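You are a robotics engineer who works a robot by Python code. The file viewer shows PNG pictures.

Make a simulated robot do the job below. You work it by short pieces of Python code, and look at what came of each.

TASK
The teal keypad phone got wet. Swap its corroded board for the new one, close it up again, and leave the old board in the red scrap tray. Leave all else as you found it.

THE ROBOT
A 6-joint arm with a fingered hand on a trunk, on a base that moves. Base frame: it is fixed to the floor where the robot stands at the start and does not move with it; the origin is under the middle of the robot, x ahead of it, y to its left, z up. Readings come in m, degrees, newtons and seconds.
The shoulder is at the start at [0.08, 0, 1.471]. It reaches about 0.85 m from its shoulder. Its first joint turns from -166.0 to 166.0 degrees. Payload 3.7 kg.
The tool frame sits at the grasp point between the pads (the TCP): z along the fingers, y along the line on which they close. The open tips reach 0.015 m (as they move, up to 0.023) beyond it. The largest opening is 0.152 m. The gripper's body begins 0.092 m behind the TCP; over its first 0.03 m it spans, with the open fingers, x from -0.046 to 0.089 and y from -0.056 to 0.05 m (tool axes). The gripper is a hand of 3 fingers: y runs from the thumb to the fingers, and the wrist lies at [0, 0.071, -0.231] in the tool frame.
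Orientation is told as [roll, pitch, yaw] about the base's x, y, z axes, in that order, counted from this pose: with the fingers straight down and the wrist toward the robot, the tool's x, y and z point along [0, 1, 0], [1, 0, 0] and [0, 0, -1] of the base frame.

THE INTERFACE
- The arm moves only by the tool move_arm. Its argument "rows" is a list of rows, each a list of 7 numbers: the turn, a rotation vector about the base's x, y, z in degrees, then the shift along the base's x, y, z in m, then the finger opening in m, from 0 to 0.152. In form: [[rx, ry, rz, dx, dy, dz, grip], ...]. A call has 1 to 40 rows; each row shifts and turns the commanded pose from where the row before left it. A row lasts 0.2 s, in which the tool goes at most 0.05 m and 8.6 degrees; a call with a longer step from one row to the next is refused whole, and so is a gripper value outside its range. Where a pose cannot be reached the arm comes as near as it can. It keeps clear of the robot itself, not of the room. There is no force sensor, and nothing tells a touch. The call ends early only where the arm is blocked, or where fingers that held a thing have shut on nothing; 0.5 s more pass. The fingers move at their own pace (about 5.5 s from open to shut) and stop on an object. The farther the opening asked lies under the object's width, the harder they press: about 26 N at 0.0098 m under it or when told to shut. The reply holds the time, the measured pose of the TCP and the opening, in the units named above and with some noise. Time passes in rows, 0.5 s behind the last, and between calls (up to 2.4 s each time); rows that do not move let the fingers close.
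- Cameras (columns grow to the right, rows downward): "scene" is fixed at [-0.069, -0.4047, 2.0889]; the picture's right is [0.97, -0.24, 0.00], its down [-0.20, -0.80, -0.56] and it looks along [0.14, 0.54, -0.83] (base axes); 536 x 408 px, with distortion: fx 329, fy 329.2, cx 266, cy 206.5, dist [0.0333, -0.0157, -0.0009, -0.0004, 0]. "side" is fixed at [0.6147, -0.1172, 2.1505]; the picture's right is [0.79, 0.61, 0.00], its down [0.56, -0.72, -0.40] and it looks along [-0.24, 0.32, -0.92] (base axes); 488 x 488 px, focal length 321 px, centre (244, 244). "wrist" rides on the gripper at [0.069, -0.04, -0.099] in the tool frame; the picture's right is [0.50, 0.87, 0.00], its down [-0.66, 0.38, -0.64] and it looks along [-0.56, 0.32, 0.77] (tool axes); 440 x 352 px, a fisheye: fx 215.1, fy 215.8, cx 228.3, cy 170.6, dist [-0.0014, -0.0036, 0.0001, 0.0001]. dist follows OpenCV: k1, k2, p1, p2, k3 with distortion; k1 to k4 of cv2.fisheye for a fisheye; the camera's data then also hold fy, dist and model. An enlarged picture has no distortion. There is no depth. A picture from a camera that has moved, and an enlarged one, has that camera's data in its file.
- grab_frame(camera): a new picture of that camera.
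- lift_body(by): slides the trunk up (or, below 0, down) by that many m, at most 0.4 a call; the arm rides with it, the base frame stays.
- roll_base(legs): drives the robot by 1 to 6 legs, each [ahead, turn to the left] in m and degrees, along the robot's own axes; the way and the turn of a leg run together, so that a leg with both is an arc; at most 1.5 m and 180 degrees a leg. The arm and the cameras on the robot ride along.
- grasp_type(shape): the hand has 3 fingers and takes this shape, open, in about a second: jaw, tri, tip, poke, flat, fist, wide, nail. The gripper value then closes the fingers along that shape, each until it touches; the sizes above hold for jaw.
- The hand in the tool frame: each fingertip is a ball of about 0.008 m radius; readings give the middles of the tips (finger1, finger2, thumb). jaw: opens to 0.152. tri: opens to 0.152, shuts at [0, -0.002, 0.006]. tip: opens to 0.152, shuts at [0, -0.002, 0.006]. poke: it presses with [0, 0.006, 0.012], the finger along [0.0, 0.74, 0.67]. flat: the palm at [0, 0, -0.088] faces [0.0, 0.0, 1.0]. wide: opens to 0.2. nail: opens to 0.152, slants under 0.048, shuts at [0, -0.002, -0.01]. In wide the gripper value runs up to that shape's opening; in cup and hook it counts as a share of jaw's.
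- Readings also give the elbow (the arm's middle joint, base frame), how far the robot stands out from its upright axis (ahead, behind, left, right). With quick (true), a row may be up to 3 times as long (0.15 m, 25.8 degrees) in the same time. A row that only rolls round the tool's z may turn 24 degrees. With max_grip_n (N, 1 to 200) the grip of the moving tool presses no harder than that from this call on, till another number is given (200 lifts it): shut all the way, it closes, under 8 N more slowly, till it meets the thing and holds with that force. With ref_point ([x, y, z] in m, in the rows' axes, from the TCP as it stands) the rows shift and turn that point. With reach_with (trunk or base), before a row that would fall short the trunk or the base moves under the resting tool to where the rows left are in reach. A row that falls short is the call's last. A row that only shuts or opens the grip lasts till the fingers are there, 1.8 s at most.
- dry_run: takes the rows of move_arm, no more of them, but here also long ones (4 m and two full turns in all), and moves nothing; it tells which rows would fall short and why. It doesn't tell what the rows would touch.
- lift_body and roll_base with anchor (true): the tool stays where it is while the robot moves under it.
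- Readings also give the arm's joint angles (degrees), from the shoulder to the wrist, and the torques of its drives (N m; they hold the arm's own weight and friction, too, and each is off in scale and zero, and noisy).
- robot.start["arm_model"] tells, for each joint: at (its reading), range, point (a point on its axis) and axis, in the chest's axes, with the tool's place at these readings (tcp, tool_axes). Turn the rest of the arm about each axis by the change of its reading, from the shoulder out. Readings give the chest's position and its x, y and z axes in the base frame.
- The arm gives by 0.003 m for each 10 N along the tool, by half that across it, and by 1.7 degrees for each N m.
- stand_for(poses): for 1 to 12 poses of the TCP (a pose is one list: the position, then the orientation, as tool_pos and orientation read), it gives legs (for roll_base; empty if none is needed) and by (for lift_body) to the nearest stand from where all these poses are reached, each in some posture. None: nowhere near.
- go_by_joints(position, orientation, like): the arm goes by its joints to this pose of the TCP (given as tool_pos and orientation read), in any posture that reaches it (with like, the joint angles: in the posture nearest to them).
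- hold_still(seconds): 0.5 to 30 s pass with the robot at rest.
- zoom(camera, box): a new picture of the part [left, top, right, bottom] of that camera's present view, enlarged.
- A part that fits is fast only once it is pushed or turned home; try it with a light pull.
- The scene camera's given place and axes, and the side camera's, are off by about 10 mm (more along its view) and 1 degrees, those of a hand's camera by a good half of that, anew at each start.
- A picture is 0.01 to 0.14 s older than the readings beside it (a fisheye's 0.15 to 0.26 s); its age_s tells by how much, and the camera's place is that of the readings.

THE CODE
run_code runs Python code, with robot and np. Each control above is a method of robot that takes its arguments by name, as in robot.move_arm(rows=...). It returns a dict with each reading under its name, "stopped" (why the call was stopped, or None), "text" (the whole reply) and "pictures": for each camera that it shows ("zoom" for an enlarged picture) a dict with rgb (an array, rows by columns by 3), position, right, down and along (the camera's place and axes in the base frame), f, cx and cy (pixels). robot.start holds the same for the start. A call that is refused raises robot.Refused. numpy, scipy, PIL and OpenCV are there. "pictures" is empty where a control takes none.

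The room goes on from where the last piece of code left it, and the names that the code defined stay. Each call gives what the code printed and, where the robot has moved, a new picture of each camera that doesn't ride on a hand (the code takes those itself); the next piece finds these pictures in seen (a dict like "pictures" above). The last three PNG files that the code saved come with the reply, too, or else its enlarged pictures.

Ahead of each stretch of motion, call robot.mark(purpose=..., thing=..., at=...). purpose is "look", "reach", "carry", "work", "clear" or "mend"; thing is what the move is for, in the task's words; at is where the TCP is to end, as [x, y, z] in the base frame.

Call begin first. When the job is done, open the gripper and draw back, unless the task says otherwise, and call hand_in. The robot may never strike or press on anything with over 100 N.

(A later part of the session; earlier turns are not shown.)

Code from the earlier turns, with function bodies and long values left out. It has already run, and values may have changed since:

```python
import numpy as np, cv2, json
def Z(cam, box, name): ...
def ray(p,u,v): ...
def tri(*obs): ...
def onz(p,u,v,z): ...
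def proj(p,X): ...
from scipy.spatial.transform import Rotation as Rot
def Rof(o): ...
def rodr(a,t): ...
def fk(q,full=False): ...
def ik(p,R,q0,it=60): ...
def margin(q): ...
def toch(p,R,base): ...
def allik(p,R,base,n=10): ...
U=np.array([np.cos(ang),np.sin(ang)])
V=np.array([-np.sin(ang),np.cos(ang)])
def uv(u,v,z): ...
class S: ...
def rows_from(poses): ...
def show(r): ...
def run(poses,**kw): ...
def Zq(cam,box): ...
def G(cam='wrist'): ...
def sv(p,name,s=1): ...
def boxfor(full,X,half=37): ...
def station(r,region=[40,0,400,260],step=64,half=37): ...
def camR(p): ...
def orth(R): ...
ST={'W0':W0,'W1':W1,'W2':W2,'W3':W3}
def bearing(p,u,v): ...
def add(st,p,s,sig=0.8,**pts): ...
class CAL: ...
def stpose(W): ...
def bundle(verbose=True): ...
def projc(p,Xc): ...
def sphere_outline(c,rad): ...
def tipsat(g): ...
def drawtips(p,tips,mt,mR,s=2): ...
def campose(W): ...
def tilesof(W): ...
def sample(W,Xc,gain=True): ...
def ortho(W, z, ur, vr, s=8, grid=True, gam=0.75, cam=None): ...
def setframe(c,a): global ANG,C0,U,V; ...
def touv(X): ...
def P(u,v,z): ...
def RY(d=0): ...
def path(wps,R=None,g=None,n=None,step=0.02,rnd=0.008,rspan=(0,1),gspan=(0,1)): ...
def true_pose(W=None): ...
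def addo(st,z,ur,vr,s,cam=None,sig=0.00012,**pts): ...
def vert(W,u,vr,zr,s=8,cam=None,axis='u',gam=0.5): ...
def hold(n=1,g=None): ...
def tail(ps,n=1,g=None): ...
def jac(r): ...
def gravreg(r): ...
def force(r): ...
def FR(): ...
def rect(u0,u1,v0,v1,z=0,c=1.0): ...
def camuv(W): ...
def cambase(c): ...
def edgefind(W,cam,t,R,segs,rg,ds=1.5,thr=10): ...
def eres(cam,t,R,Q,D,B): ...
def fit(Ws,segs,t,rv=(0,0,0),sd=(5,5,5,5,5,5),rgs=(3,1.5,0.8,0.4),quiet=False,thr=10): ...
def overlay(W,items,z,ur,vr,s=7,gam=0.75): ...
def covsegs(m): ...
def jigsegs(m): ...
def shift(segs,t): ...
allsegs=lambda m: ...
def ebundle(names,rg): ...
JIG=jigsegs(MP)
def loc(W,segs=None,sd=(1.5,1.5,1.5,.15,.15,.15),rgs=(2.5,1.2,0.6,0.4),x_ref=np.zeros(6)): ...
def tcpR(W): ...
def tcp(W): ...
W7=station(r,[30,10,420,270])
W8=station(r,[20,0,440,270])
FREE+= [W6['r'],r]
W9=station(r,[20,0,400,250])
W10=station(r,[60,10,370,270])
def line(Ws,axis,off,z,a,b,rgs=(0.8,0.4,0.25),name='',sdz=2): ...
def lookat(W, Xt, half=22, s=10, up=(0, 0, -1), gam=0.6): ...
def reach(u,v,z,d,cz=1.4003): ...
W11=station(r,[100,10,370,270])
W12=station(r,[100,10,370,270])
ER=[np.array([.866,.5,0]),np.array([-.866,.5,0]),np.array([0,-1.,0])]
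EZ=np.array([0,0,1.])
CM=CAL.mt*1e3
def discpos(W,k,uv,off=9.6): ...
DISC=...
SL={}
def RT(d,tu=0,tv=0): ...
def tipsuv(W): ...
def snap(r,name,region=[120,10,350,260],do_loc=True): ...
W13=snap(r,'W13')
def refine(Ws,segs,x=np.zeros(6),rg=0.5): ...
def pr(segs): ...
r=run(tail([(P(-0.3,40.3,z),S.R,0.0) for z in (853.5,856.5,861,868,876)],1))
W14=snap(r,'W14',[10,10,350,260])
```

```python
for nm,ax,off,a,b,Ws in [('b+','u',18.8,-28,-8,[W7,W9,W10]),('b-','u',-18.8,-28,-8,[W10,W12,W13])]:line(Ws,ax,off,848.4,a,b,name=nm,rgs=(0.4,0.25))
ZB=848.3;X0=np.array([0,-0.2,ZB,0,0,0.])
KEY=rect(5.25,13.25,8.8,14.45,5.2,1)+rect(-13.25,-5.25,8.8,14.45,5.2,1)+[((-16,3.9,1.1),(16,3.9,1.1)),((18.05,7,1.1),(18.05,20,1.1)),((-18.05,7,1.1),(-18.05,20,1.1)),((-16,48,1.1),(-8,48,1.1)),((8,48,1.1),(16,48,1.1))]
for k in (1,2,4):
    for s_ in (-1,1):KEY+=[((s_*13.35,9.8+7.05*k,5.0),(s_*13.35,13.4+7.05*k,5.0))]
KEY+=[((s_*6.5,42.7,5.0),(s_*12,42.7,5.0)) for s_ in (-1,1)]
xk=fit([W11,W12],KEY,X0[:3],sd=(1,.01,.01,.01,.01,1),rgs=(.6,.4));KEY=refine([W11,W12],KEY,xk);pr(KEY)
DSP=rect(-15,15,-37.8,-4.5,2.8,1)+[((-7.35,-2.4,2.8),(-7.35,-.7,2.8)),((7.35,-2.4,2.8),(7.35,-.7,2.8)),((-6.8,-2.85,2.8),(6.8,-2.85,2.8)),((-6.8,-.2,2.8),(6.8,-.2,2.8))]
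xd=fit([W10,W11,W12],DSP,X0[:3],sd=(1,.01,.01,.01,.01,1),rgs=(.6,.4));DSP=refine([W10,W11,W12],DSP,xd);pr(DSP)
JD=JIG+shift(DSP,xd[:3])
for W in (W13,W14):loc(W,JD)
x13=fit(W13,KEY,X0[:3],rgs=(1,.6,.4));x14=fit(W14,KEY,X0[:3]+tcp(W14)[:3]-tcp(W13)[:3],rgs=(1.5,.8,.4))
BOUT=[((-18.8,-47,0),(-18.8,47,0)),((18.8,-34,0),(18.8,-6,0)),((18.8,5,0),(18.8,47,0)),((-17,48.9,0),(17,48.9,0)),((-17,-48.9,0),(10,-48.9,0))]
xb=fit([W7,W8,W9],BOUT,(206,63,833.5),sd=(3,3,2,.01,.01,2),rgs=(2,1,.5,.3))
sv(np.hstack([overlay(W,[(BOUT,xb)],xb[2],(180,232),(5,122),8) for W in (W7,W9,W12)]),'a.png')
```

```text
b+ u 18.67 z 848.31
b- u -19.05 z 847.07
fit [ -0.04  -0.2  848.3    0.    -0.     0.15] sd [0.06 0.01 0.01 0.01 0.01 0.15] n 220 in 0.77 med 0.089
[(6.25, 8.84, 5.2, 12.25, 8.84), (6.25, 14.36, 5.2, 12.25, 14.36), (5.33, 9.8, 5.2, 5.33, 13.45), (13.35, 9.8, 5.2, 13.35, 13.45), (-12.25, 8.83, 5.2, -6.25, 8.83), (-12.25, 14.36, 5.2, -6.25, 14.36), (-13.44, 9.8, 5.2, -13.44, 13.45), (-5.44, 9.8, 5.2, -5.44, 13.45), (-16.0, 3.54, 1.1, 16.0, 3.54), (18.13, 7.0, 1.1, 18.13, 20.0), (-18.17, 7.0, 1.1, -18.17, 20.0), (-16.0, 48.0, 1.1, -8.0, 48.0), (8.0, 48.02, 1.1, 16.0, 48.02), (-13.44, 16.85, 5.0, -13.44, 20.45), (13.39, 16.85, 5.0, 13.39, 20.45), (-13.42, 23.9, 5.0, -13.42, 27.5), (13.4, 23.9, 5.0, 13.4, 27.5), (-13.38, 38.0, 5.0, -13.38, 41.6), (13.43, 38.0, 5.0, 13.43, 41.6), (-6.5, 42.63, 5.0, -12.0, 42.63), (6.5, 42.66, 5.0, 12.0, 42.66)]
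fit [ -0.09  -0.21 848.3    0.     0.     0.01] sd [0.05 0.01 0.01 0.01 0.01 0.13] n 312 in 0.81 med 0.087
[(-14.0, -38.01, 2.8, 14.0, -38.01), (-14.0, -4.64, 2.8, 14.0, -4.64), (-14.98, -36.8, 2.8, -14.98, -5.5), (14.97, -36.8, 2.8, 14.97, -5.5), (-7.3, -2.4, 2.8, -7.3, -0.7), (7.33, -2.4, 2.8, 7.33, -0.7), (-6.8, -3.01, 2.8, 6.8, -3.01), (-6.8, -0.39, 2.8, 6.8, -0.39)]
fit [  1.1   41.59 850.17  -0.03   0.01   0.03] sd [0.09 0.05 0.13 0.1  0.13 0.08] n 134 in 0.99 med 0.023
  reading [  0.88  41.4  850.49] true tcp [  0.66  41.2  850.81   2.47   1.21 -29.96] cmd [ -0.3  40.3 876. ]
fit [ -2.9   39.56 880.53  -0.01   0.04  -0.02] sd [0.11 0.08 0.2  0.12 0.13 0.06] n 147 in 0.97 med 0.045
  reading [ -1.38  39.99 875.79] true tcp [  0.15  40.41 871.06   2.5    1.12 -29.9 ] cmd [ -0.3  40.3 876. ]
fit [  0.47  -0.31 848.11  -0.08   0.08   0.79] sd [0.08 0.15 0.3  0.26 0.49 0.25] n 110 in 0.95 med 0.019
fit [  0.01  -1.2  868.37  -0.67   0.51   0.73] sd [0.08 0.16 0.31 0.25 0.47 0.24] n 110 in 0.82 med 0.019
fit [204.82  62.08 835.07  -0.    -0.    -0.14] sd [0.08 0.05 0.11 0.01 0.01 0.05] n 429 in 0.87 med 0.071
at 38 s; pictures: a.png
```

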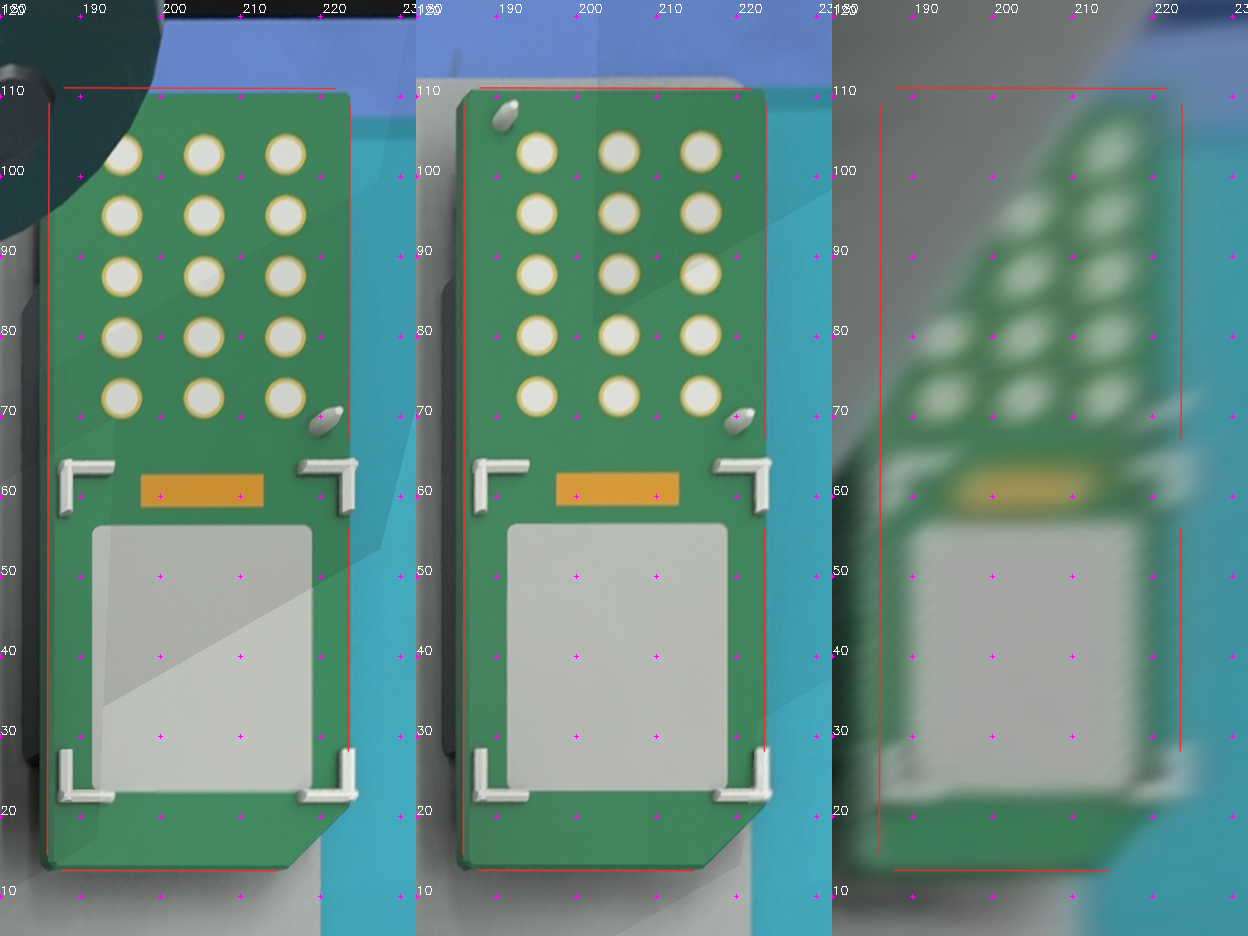

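```python
W14['t']+=[Zq('wrist',[u_,0,u_+74,74]) for u_ in (150,200,250)]
loc(W14);xd14=fit(W14,DSP,xd[:3],rgs=(.8,.5,.3))
sv(np.hstack([overlay(W,[(JD,np.zeros(6))],851,(-35,35),(-60,30),10) for W in (W13,W14)]),'a.png')
sv(Zq('scene',[365,238,421,290]),'b.png',2)
```

```text
fit [ -2.06  39.17 876.6    0.01   0.    -0.07] sd [0.19 0.18 0.31 0.15 0.15 0.09] n 34 in 0.79 med 0.027
  reading [ -1.38  39.99 875.79] true tcp [ -0.69  40.8  874.99   2.47   1.15 -29.85] cmd [ -0.3  40.3 876. ]
fit [ -0.37   0.22 846.77  -0.27  -0.21   0.18] sd [0.16 0.25 0.35 3.69 3.04 0.34] n 52 in 0.96 med 0.003
at 38 s; pictures: a.png, b.png
```

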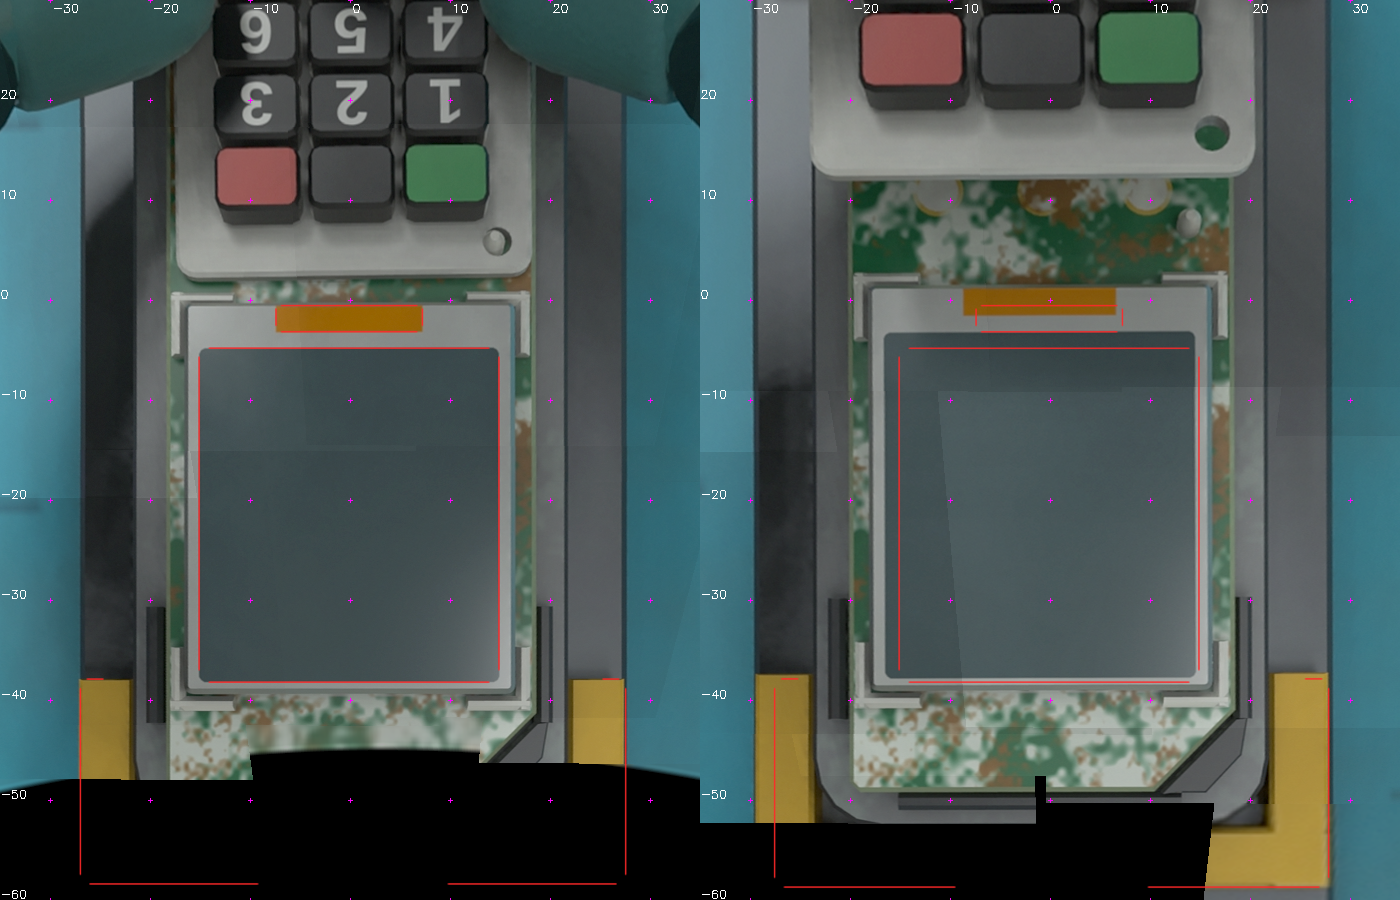

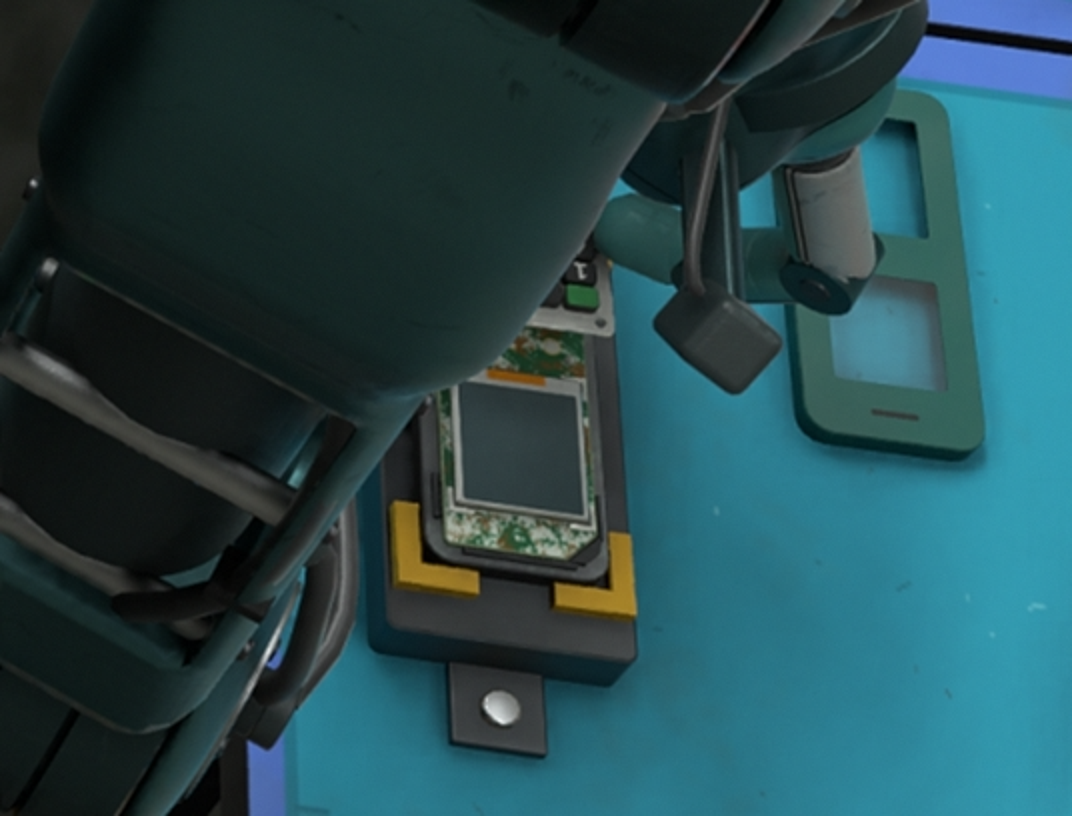

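```python
loc(W14,JD);x14=fit(W14,KEY,x14[:3],x14[3:],rgs=(.8,.4))
def Rx(x): return Rot.from_rotvec(np.radians(x[3:])).as_matrix()
def aim(W,xh,xt,dz=0,rot=(1,1,1),ref=(0,0,0)):
    p,R=tcpR(W);rv=Rot.from_matrix(Rx(xt)@Rx(xh).T).as_rotvec()*np.array(rot);dR=Rot.from_rotvec(rv).as_matrix();ref=np.array(ref,float)
    pn=xt[:3]+Rx(xt)@ref+[0,0,dz]+dR@(p-xh[:3]-Rx(xh)@ref);c=W['cmd'][0]+pn-p
    print('aim: shift',np.round(pn-p,2),'turn',np.round(np.degrees(rv),2),'part',np.round(xt[:3]+Rx(xt)@ref-xh[:3]-Rx(xh)@ref,2))
    return c,FR()@dR@FR().T@W['cmd'][1]
xb=np.array([205.4,62.3,834.8,0,0,-0.1])
c,R=aim(W14,x14,xb,9)
robot.mark(purpose='carry',thing='keypad',at=P(c[0],c[1],c[2]-9).tolist())
r=run(tail(path([P(c[0]-25,c[1]-8,874),P(c[0],c[1],858),P(*c)],R,step=0.028),3));FREE.append(r)
W15=snap(r,'W15',[120,0,350,230],False)
x15=fit(W15,KEY,xb[:3]+[0,0,9]+tcp(W15)[:3]-c,rgs=(2,1,.6,.4))
xb15=fit(W15,BOUT[:1]+BOUT[1:2]+BOUT[4:],xb[:3],sd=(3,3,2,.01,.01,2),rgs=(2,1,.5,.3))
sv(W15['full'],'a.png',2);sv(overlay(W15,[(BOUT,xb15),(KEY,x15)],xb15[2],(170,240),(5,125),8),'b.png')
```

```text
fit [ -2.89  39.56 880.53  -0.01   0.05  -0.02] sd [0.11 0.08 0.19 0.12 0.13 0.06] n 148 in 0.99 med 0.044
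  reading [ -1.38  39.99 875.79] true tcp [  0.15  40.41 871.05   2.51   1.11 -29.89] cmd [ -0.3  40.3 876. ]
fit [  0.01  -1.2  868.36  -0.67   0.51   0.74] sd [0.08 0.16 0.31 0.25 0.47 0.24] n 110 in 0.82 med 0.02
aim: shift [205.97  63.46 -24.07] turn [ 0.67 -0.51 -0.84] part [205.39  63.5  -33.56]
stopped None
clock 40.9
tool_pos [0.7876, 0.0478, 0.8516]
orientation [-3.1, -1.4, 126.4]
grip_width 0.0178
fingertips [[0.0208, 0.0125, -0.0098], [0.0004, -0.0004, -0.0151], [0.0005, -0.0231, -0.0095]]
joint angles [-34.9, 22.2, 0.0, 72.3, -36.5, -81.3, -103.5]
joint torques [-0.33, 10.55, -0.77, 4.57, -0.72, 0.14, -0.05]
robot x, y, heading [0.2622, -0.0358, -14.6]
chest position [0.2629, -0.0331, 1.4008]
cmd [0.7871 0.0504 0.8519] err mm [ 0.5337 -2.5991 -0.3305]
force (array([-0.4, -0.1,  0.7]), array([ 0.04, -0.06,  0.  ])) 
tips [[185.7, 90.3, 860.3], [207.2, 100.9, 866.4], [226.7, 89.5, 860.3]]
fit [206.5   60.23 848.76  -2.58   0.44   0.22] sd [0.09 0.18 0.35 0.3  0.56 0.3 ] n 105 in 0.76 med 0.087
fit [204.18  61.86 834.24   0.    -0.     0.1 ] sd [0.05 0.1  0.22 0.01 0.01 0.1 ] n 93 in 0.87 med 0.039
at 41 s; pictures: scene, side, a.png, b.png
```

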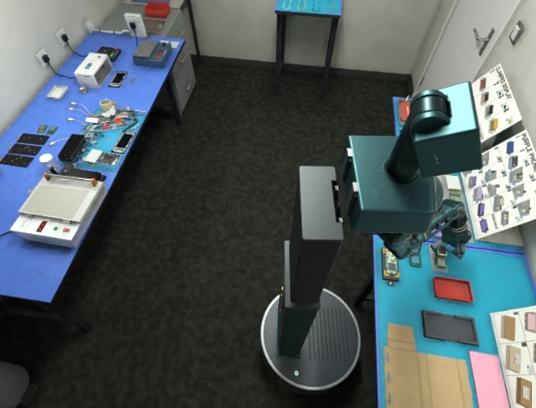

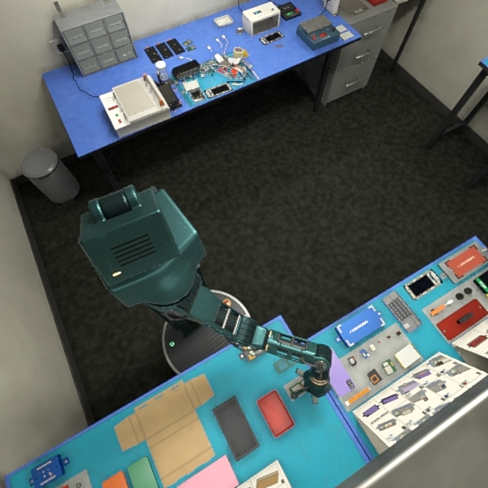

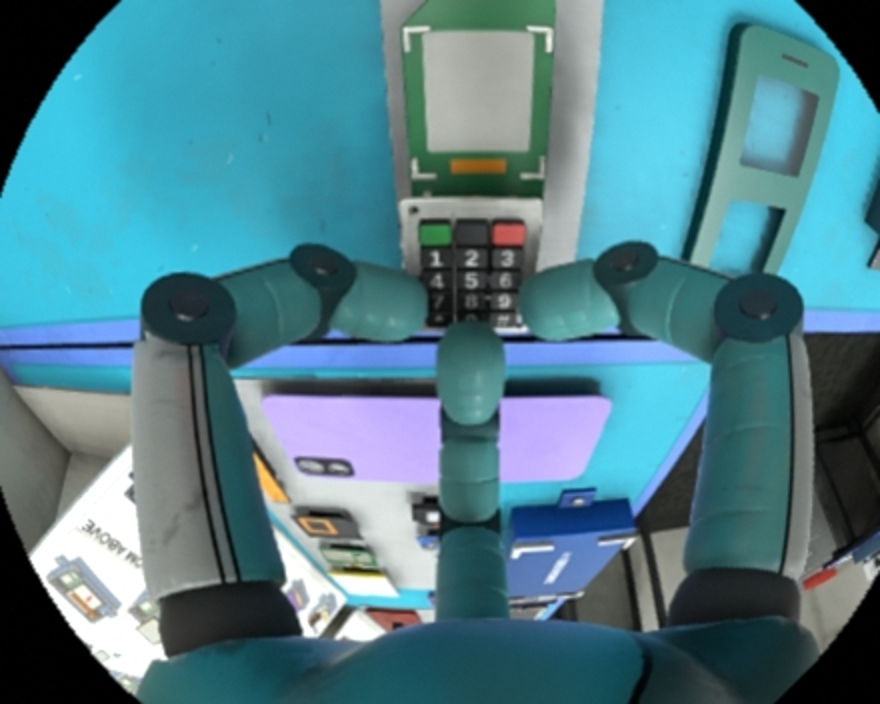

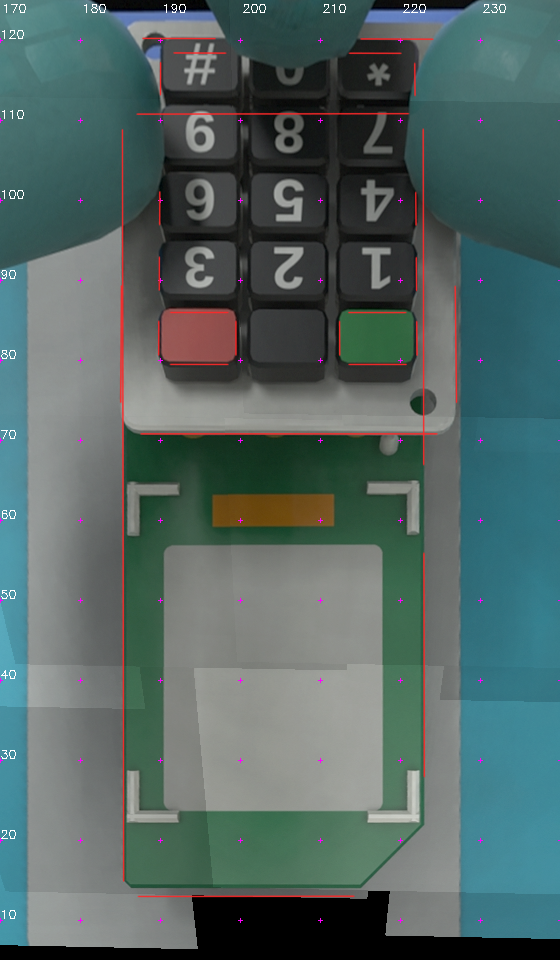

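```python
def carry(Wa,xa,Wb):
    pa,Ra=tcpR(Wa);pb,Rb=tcpR(Wb);D=Rb@Ra.T
    return np.r_[pb+D@(xa[:3]-pa),np.degrees(Rot.from_matrix(D@Rx(xa)).as_rotvec())]
g=carry(W14,x14,W15);print(g);x15=fit(W15,KEY,g[:3],g[3:],rgs=(.6,.4,.3))
BO=[((-18.75,-47,0),(-18.75,-43,0)),((-18.75,-33,0),(-18.75,-7,0)),((18.75,-33,0),(18.75,-7,0)),((-18.75,3,0),(-18.75,47,0)),((18.75,3,0),(18.75,47,0)),((-17,48.6,0),(17,48.6,0)),((-17,-48.6,0),(10,-48.6,0))]
xb15=fit(W15,BO[:3]+BO[6:],(204.2,62.8,834.3),sd=(3,3,2,.01,.01,2),rgs=(.7,.4,.3))
xo=fit([W11,W12],BO[:3]+BO[6:],X0[:3],sd=(3,3,2,.01,.01,2),rgs=(.5,.3))
xb9=fit([W9],BO,(205.2,62.3,834.8),sd=(3,3,2,.01,.01,2),rgs=(.5,.3),thr=4)
def objview(W,x,z,ur,vr,s=20,gam=0.6,segs=()):
    o,Rc=camuv(W);us=ur[0]+(np.arange(int((ur[1]-ur[0])*s))+.5)/s;vs=vr[1]-(np.arange(int((vr[1]-vr[0])*s))+.5)/s
    uu,vv=np.meshgrid(us,vs);X=np.dstack([uu,vv,np.full(uu.shape,z)])@Rx(x).T+x[:3]
    im=sample(W,(X-o)@Rc);im=(255*(im/255.)**gam).astype(np.uint8);st=5 if s>12 else 10
    for u in range(int(np.ceil(ur[0]/st))*st,int(ur[1])+1,st):
        xx=int((u-ur[0])*s);cv2.putText(im,str(u),(xx+2,12),0,0.4,(255,255,0),1)
        for v in range(int(np.ceil(vr[0]/st))*st,int(vr[1])+1,st):
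            y=int((vr[1]-v)*s);cv2.drawMarker(im,(xx,y),(255,0,255),0,5,1);cv2.putText(im,str(v),(0,y-2),0,0.4,(255,255,0),1)
    for a,b in segs: cv2.line(im,(int((a[0]-ur[0])*s),int((vr[1]-a[1])*s)),(int((b[0]-ur[0])*s),int((vr[1]-b[1])*s)),(255,0,0),1)
    return im
sv(np.vstack([np.hstack([objview(W,x,z,(5,21),vr,22) for W,x,z in ((W14,xo,0),(W15,xb15,0),(W9,xb9,0),(W15,x15,1.1))]) for vr in ((-8,12),(-51,-33))]),'a.png')
```

```text
[206.3896  60.7303 848.2051  -0.023    0.3406  -0.2354]
fit [206.4   60.75 848.18  -0.1    0.33  -0.19] sd [0.08 0.16 0.31 0.24 0.45 0.24] n 110 in 0.81 med 0.025
fit [204.23  62.61 834.5   -0.     0.    -0.  ] sd [0.09 0.06 0.25 0.01 0.01 0.2 ] n 58 in 1.0 med 0.008
fit [ -0.08  -0.35 847.34   0.     0.    -0.01] sd [0.08 0.06 0.24 0.01 0.01 0.18] n 116 in 0.73 med 0.052
fit [205.05  62.52 834.75  -0.    -0.    -0.27] sd [0.12 0.09 0.16 0.01 0.01 0.11] n 141 in 0.67 med 0.131
at 41 s; pictures: a.png
```

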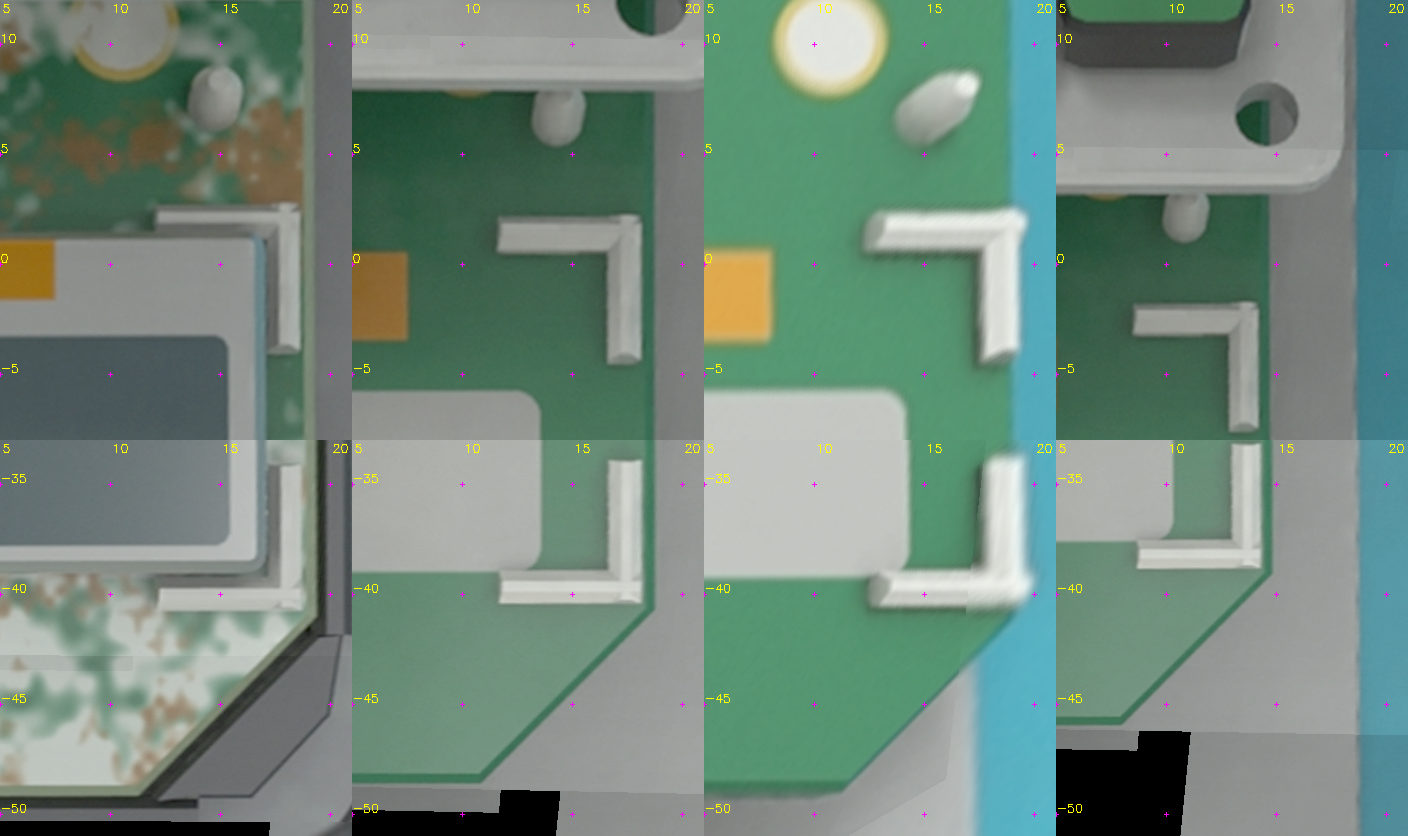

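```python
XO=np.array([-0.08,-0.2,ZB,0,0,0.])
GD=[]
for s_ in (-1,1):
    GD+=[((s_*18.4,-40,.9),(s_*18.4,-34.8,.9)),((s_*18.4,-4,.9),(s_*18.4,1,.9)),((s_*12.5,-40.7,.9),(s_*17.8,-40.7,.9)),((s_*12.5,1.75,.9),(s_*17.8,1.75,.9))]
GD=refine([W11,W12,W13,W14],GD,XO,0.35);pr(GD)
xb15=fit(W15,GD,(204.2,62.8,833.5),sd=(3,3,2,.01,.01,2),rgs=(.5,.3,.25))
xbm=fit([W7,W8,W9],GD,(205.2,62.5,834),sd=(3,3,2,.01,.01,2),rgs=(.5,.3,.25))
SH=rect(-13.75,13.75,-39.2,-5.9,0,2.5)+rect(-7.65,7.65,-3.6,0.4,0,.5);SH=refine([W15],SH,xb15,.5);pr(SH)
BO=refine([W15],BO[:3]+BO[6:],xb15,.5);pr(BO)
xbm=fit([W7,W8,W9],SH,(205.2,62.5,834),sd=(3,3,2,.01,.01,2),rgs=(1,.5,.3))
NB=GD+SH+BO
sv(np.vstack([np.hstack([objview(W,x,z,(5,21),vr,22,segs=GD) for W,x,z in ((W14,XO,0),(W15,xb15,0),(W9,xbm,0),(W15,x15,1.1))]) for vr in ((-8,12),(-51,-33))]),'a.png')
```

```text
[(-18.81, -40.0, 0.9, -18.81, -34.8), (-18.28, -4.0, 0.9, -18.28, 1.0), (-12.5, -40.91, 0.9, -17.8, -40.91), (-12.5, 1.74, 0.9, -17.8, 1.74), (18.39, -40.0, 0.9, 18.39, -34.8), (18.31, -4.0, 0.9, 18.31, 1.0), (12.5, -40.87, 0.9, 17.8, -40.87), (12.5, 1.78, 0.9, 17.8, 1.78)]
fit [204.13  63.09 833.06   0.    -0.     0.01] sd [0.09 0.09 0.32 0.01 0.01 0.17] n 32 in 0.91 med 0.03
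fit [204.82  62.72 834.     0.     0.    -0.04] sd [0.21 0.11 0.25 0.01 0.01 0.17] n 96 in 0.66 med 0.142
[(-11.25, -39.45, 0.0, 11.25, -39.45), (-11.25, -5.8, 0.0, 11.25, -5.8), (-13.87, -36.7, 0.0, -13.87, -8.4), (13.81, -36.7, 0.0, 13.81, -8.4), (-7.15, -3.51, 0.0, 7.15, -3.51), (-7.15, 0.6, 0.0, 7.15, 0.6), (-7.71, -3.1, 0.0, -7.71, -0.1), (7.68, -3.1, 0.0, 7.68, -0.1)]
[(-18.96, -47.0, 0.0, -18.96, -43.0), (-18.95, -33.0, 0.0, -18.95, -7.0), (19.02, -33.0, 0.0, 19.02, -7.0), (-17.0, -48.71, 0.0, 10.0, -48.71)]
fit [205.7   62.52 834.45  -0.    -0.    -0.04] sd [0.12 0.07 0.15 0.01 0.01 0.14] n 288 in 0.99 med 0.063
at 41 s; pictures: a.png
```

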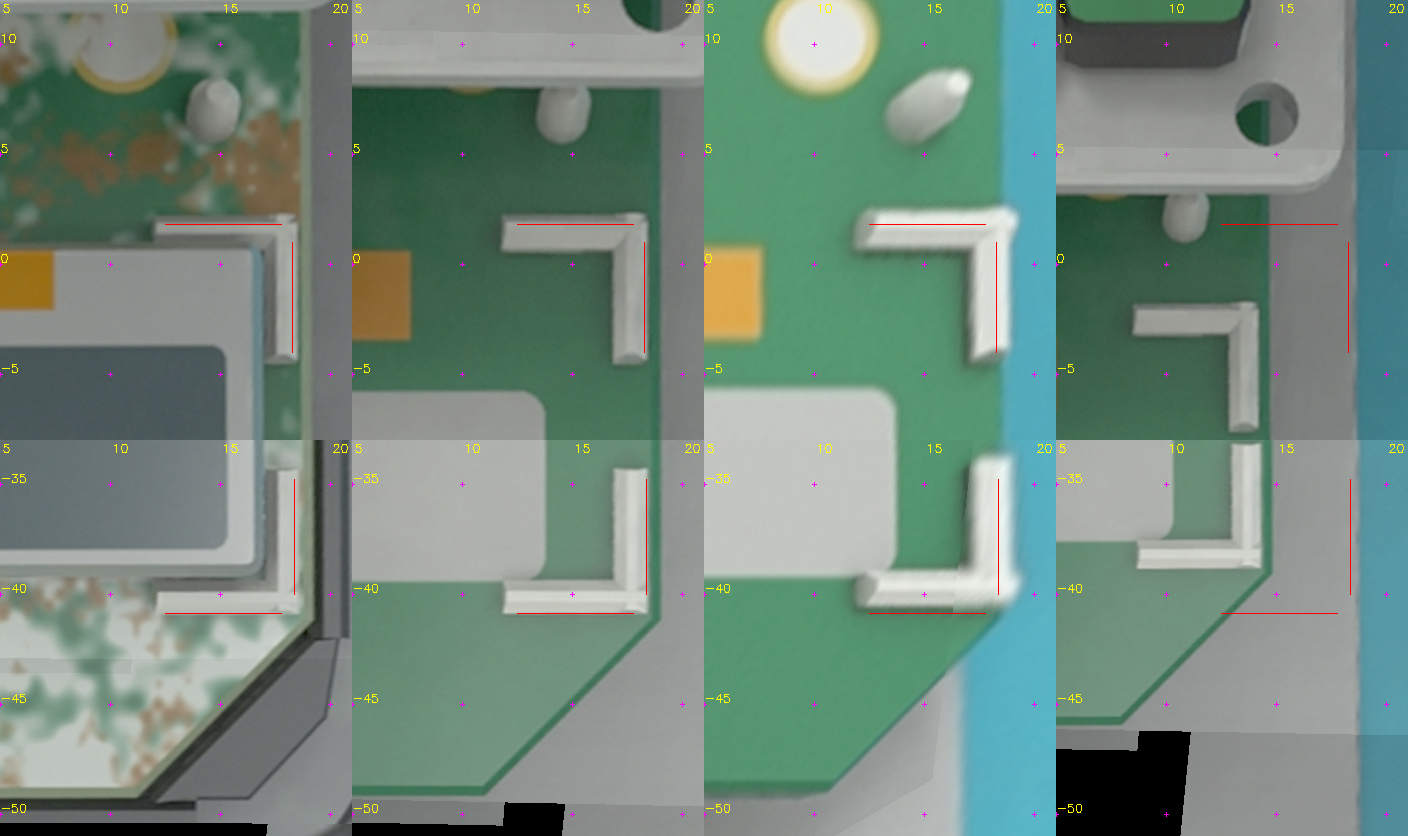

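```python
GD[0]=(np.array([-18.39,-40,.9]),np.array([-18.39,-34.8,.9]));NB=GD+SH+BO
xb15=fit(W15,NB,xb15[:3],sd=(3,3,2,.01,.01,2),rgs=(.4,.3))
c,R=aim(W15,x15,xb15,4.5,ref=(0,26,0))
r=run(tail(path([P(*c)],R,n=4),3))
W16=snap(r,'W16',[150,0,320,200],False)
g=carry(W15,x15,W16);x16=fit(W16,KEY,g[:3],g[3:],rgs=(.6,.4,.3))
def fitnb(W,x,segs=None):
    x=fit(W,SH if segs is None else segs,x[:3],x[3:],sd=(3,3,3,.01,.01,2),rgs=(2.5,1.5,.8),quiet=True);return fit(W,NB if segs is None else segs,x[:3],x[3:],sd=(3,3,3,.01,.01,2),rgs=(.5,.3))
xb16=fitnb(W16,xb15)
c,R=aim(W16,x16,xb16,0,ref=(0,26,0))
sv(objview(W16,xb16,0,(-25,25),(-50,55),9,segs=NB),'a.png')
```

```text
fit [204.13  63.1  833.04   0.    -0.     0.02] sd [0.05 0.03 0.12 0.01 0.01 0.1 ] n 186 in 0.98 med 0.01
aim: shift [ -2.44   2.34 -10.56] turn [ 0.1  -0.33  0.21] part [ -2.37   2.35 -15.09]
stopped None
clock 42.8
tool_pos [0.7862, 0.053, 0.8406]
orientation [-3.4, -1.0, 126.4]
grip_width 0.0179
fingertips [[0.0208, 0.0125, -0.0098], [0.0004, -0.0004, -0.0151], [0.0001, -0.0218, -0.0091]]
joint angles [-35.7, 22.0, 0.0, 69.9, -37.3, -79.4, -101.1]
joint torques [-0.38, 10.86, -0.73, 4.29, -0.69, 0.1, -0.07]
robot x, y, heading [0.2622, -0.0358, -14.6]
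chest position [0.263, -0.0331, 1.4008]
cmd [0.7857 0.0535 0.8414] err mm [ 0.4776 -0.5057 -0.7692]
force (array([-0.1,  0.3,  0.2]), array([-0.04,  0.03, -0.01])) 
tips [[181.8, 93.9, 849.3], [203.3, 104.4, 855.6], [221.9, 94.0, 849.2]]
fit [202.73  64.3  837.29  -0.12  -1.91   0.83] sd [0.08 0.17 0.31 0.24 0.46 0.24] n 108 in 0.81 med 0.024
fit [203.74  62.97 833.85  -0.    -0.    -0.05] sd [0.05 0.04 0.12 0.01 0.01 0.11] n 167 in 1.0 med 0.014
aim: shift [ 1.75 -1.36 -3.39] turn [ 0.12  1.91 -0.87] part [ 1.41 -1.33 -3.38]
at 43 s; pictures: scene, side, a.png
```

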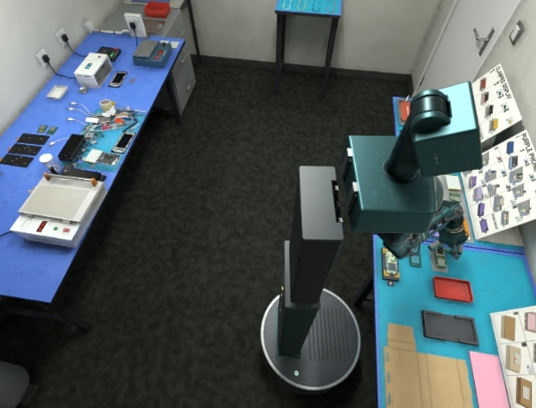

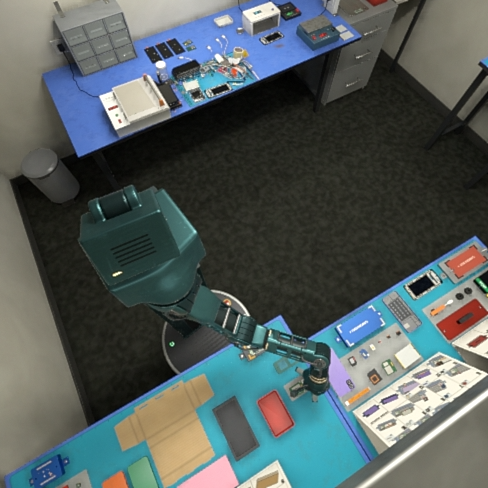

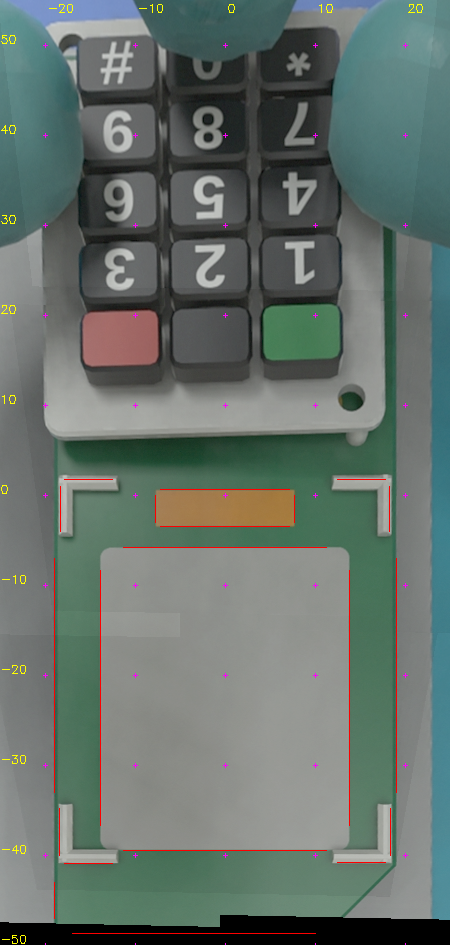

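```python
def keysnap(r,name,Wp,xp,xbp,M=None,reg=[150,0,320,200],bs=None):
    W=snap(r,name,reg,False);g=carry(Wp,xp,W);x=fit(W,KEY if M is None else M,g[:3],g[3:],rgs=(1,.6,.4,.3));print('in-hand change',np.round(x-g,2));xb=fitnb(W,xbp,bs);return W,x,xb
c,R=aim(W16,x16,xb16,3.6,ref=(0,26,0))
r=run(tail(path([P(*c)],R,n=2),3))
W17,x17,xb17=keysnap(r,'W17',W16,x16,xb16)
c,R=aim(W17,x17,xb17,0,ref=(0,26,0))
sv(objview(W17,xb17,0,(-25,25),(-50,55),9,segs=NB),'a.png')
```

```text
aim: shift [ 1.75 -1.36  0.21] turn [ 0.12  1.91 -0.87] part [ 1.41 -1.33 -3.38]
stopped None
clock 44.3
tool_pos [0.7875, 0.0517, 0.8395]
orientation [-2.5, -2.5, 125.6]
grip_width 0.0178
fingertips [[0.0208, 0.0125, -0.0098], [0.0004, -0.0004, -0.0151], [0.0001, -0.0218, -0.0091]]
joint angles [-34.8, 23.3, 0.0, 68.3, -35.9, -80.1, -101.7]
joint torques [-0.15, 10.94, -0.73, 4.23, -0.67, 0.08, -0.09]
robot x, y, heading [0.2622, -0.0358, -14.6]
chest position [0.2631, -0.0331, 1.4008]
cmd [0.7868 0.0516 0.8416] err mm [ 0.6873  0.1255 -2.0831]
force (array([0.1, 0. , 0. ]), array([0.  , 0.06, 0.  ])) 
tips [[184.6, 93.4, 849.5], [206.3, 103.7, 855.1], [224.6, 93.2, 848.3]]
fit [204.68  63.3  837.04   0.66   1.5   -0.15] sd [0.08 0.15 0.32 0.28 0.49 0.24] n 109 in 0.78 med 0.035
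in-hand change [-0.14 -0.33  0.1   0.81  1.73 -0.37]
fit [204.73  63.41 833.6   -0.    -0.     0.12] sd [0.05 0.04 0.12 0.01 0.01 0.11] n 180 in 0.95 med 0.015
aim: shift [-0.22  0.15 -3.88] turn [-0.66 -1.51  0.27] part [-0.08  0.12 -3.73]
at 44 s; pictures: scene, side, a.png
```

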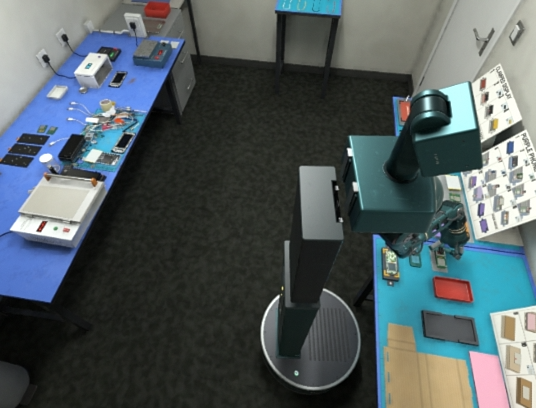

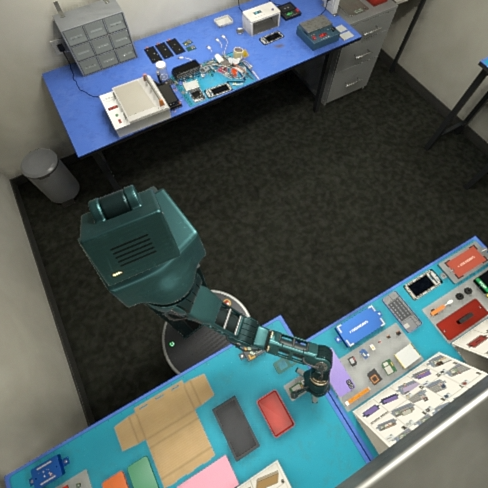

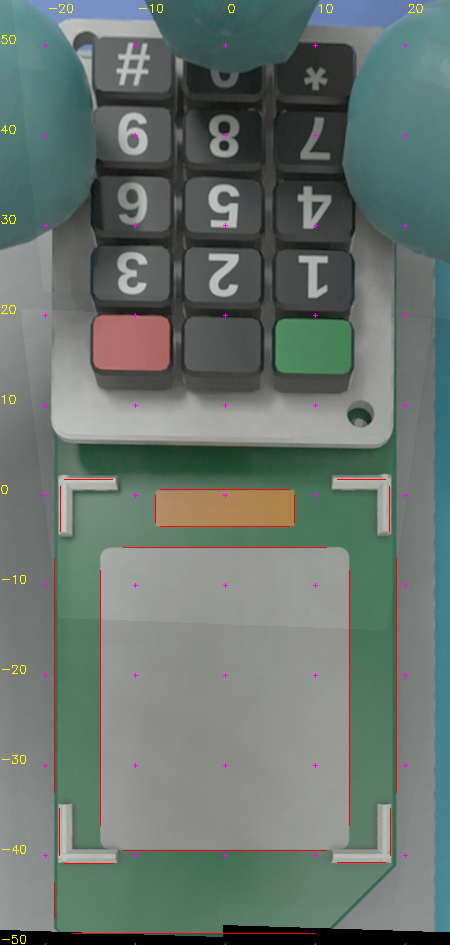

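```python
c,R=aim(W17,x17,xb17,-0.5,rot=(.7,.7,.7),ref=(0,26,0))
r=run(tail(path([P(*c)],R,n=4),3))
W18,x18,xb18=keysnap(r,'W18',W17,x17,xb17)
c,R=aim(W18,x18,xb18,0,ref=(0,26,0))
sv(np.hstack([objview(W18,xb18,1.1,(-25,25),(-10,55),14),objview(W13,XO,1.1,(-25,25),(-10,55),14)]),'a.png')
```

```text
aim: shift [-0.18  0.14 -4.34] turn [-0.46 -1.05  0.19] part [-0.08  0.12 -3.73]
stopped None
clock 46.2
tool_pos [0.7875, 0.0499, 0.8384]
orientation [-2.7, -1.4, 125.6]
grip_width 0.0178
fingertips [[0.0208, 0.0125, -0.0098], [0.0004, -0.0004, -0.0151], [0.0001, -0.0218, -0.0091]]
joint angles [-35.2, 23.0, 0.0, 67.9, -37.1, -79.3, -100.7]
joint torques [-0.16, 11.31, -0.63, 4.09, -0.7, 0.09, -0.08]
robot x, y, heading [0.2622, -0.0358, -14.6]
chest position [0.263, -0.033, 1.4008]
cmd [0.7867 0.0518 0.8372] err mm [ 0.7959 -1.876   1.153 ]
force (array([ 0.6,  0.4, -0.2]), array([-0.07,  0.11, -0.02])) 
tips [[185.3, 92.2, 846.9], [207.0, 102.5, 852.9], [225.4, 91.9, 846.4]]
fit [205.56  62.   834.97   0.44   0.28  -0.33] sd [0.08 0.15 0.32 0.31 0.55 0.27] n 109 in 0.76 med 0.043
in-hand change [-0.   -0.    0.03  0.05 -0.2  -0.07]
fit [205.24  62.46 833.87  -0.    -0.    -0.53] sd [0.05 0.04 0.12 0.01 0.01 0.11] n 183 in 0.95 med 0.015
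aim: shift [-0.19  0.47 -1.42] turn [-0.44 -0.28 -0.2 ] part [-0.23  0.45 -1.3 ]
at 46 s; pictures: scene, side, a.png
```

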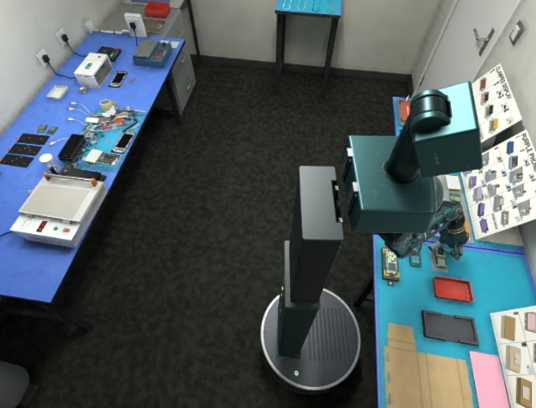

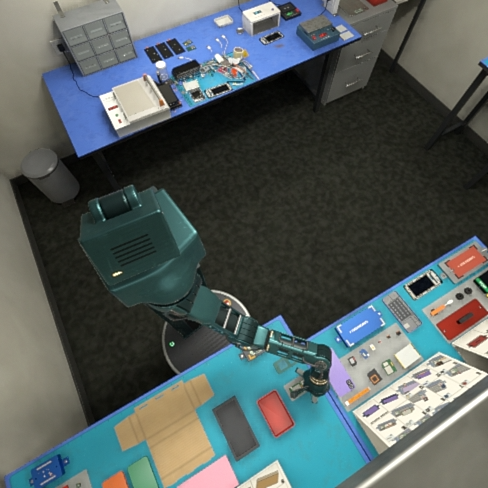

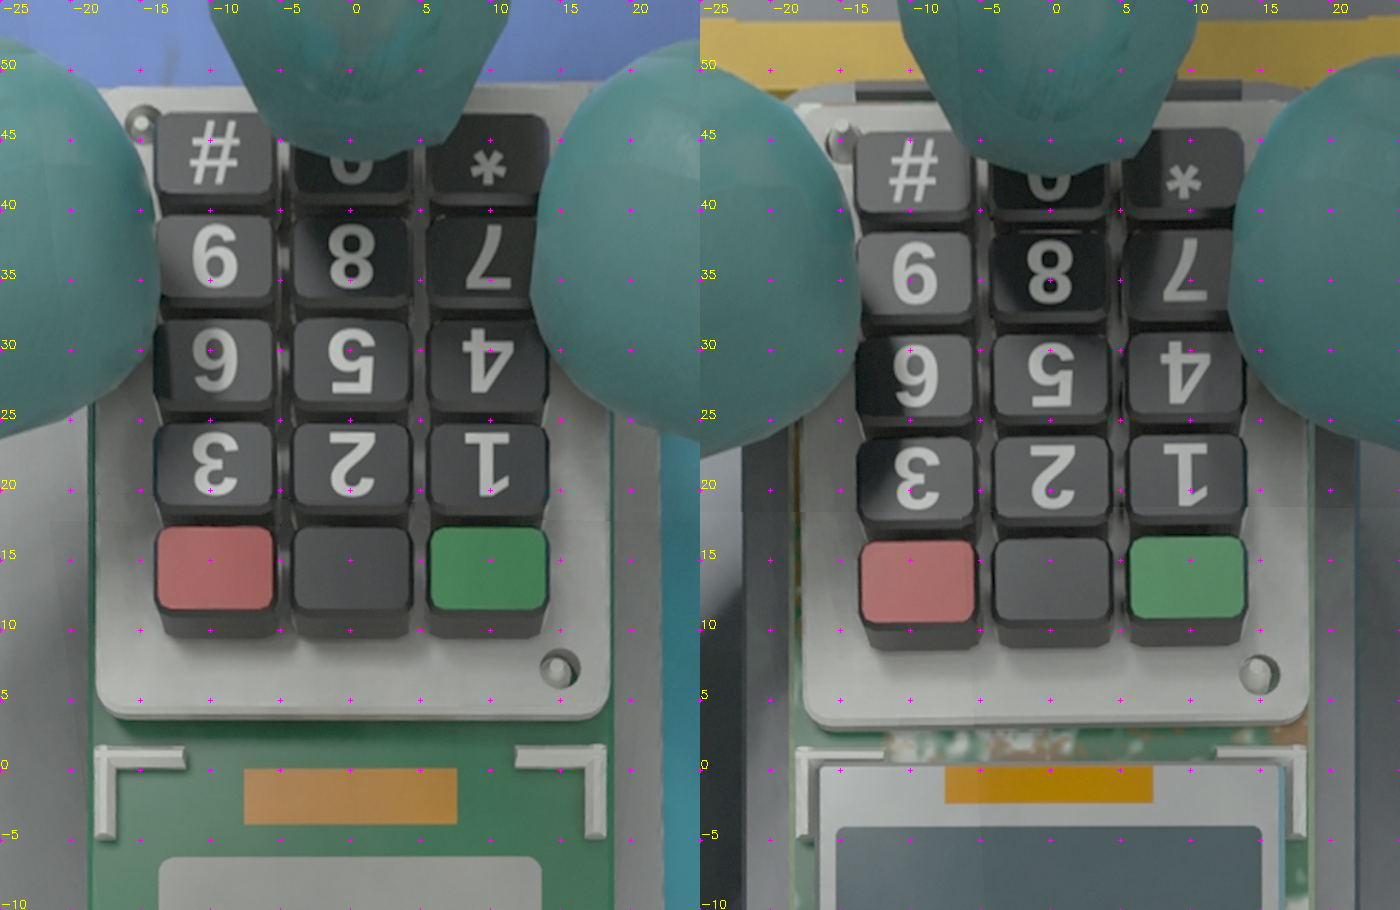

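```python
c=touv(S.p)+[-0.2,0.5,-2.6]
robot.mark(purpose='work',thing='keypad',at=P(*c).tolist())
r=run(tail(path([P(*c)],n=3),3))
W19,x19,xb19=keysnap(r,'W19',W18,x18,xb18)
c,R=aim(W19,x19,xb19,0,ref=(0,26,0))
sv(np.hstack([objview(W19,xb19,1.1,(-25,25),(-10,55),14),objview(W13,XO,1.1,(-25,25),(-10,55),14)]),'a.png')
sv(Zq('scene',[365,238,421,290]),'b.png',2)
```

```text
stopped None
clock 47.9
tool_pos [0.7881, 0.05, 0.8366]
orientation [-2.8, -1.3, 125.6]
grip_width 0.0184
fingertips [[0.0208, 0.0125, -0.0098], [0.0004, -0.0004, -0.0151], [0.0001, -0.0232, -0.0098]]
joint angles [-35.2, 23.1, 0.0, 67.3, -37.2, -79.0, -100.4]
joint torques [-0.38, 9.58, -0.67, 3.16, -0.35, 0.05, -0.07]
robot x, y, heading [0.2622, -0.0358, -14.6]
chest position [0.2625, -0.0333, 1.4008]
cmd [0.7867 0.0523 0.8346] err mm [ 1.3865 -2.3144  1.953 ]
force (array([ 0.1,  0.7, -3.7]), array([-0.03,  0.09, -0.01])) 
tips [[184.9, 93.9, 845.9], [206.5, 104.3, 851.9], [226.1, 92.9, 846.1]]
fit [205.22  64.14 834.12   0.5    0.11  -0.42] sd [0.08 0.15 0.3  0.3  0.57 0.25] n 108 in 0.88 med 0.012
in-hand change [ 0.01  0.39  0.14  0.05 -0.14 -0.24]
fit [204.85  64.09 834.2   -0.    -0.    -0.71] sd [0.05 0.04 0.11 0.01 0.01 0.11] n 180 in 0.97 med 0.018
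aim: shift [-0.16 -0.04 -0.28] turn [-0.5  -0.11 -0.3 ] part [-0.24 -0.06 -0.15]
at 48 s; pictures: scene, side, a.png, b.png
```

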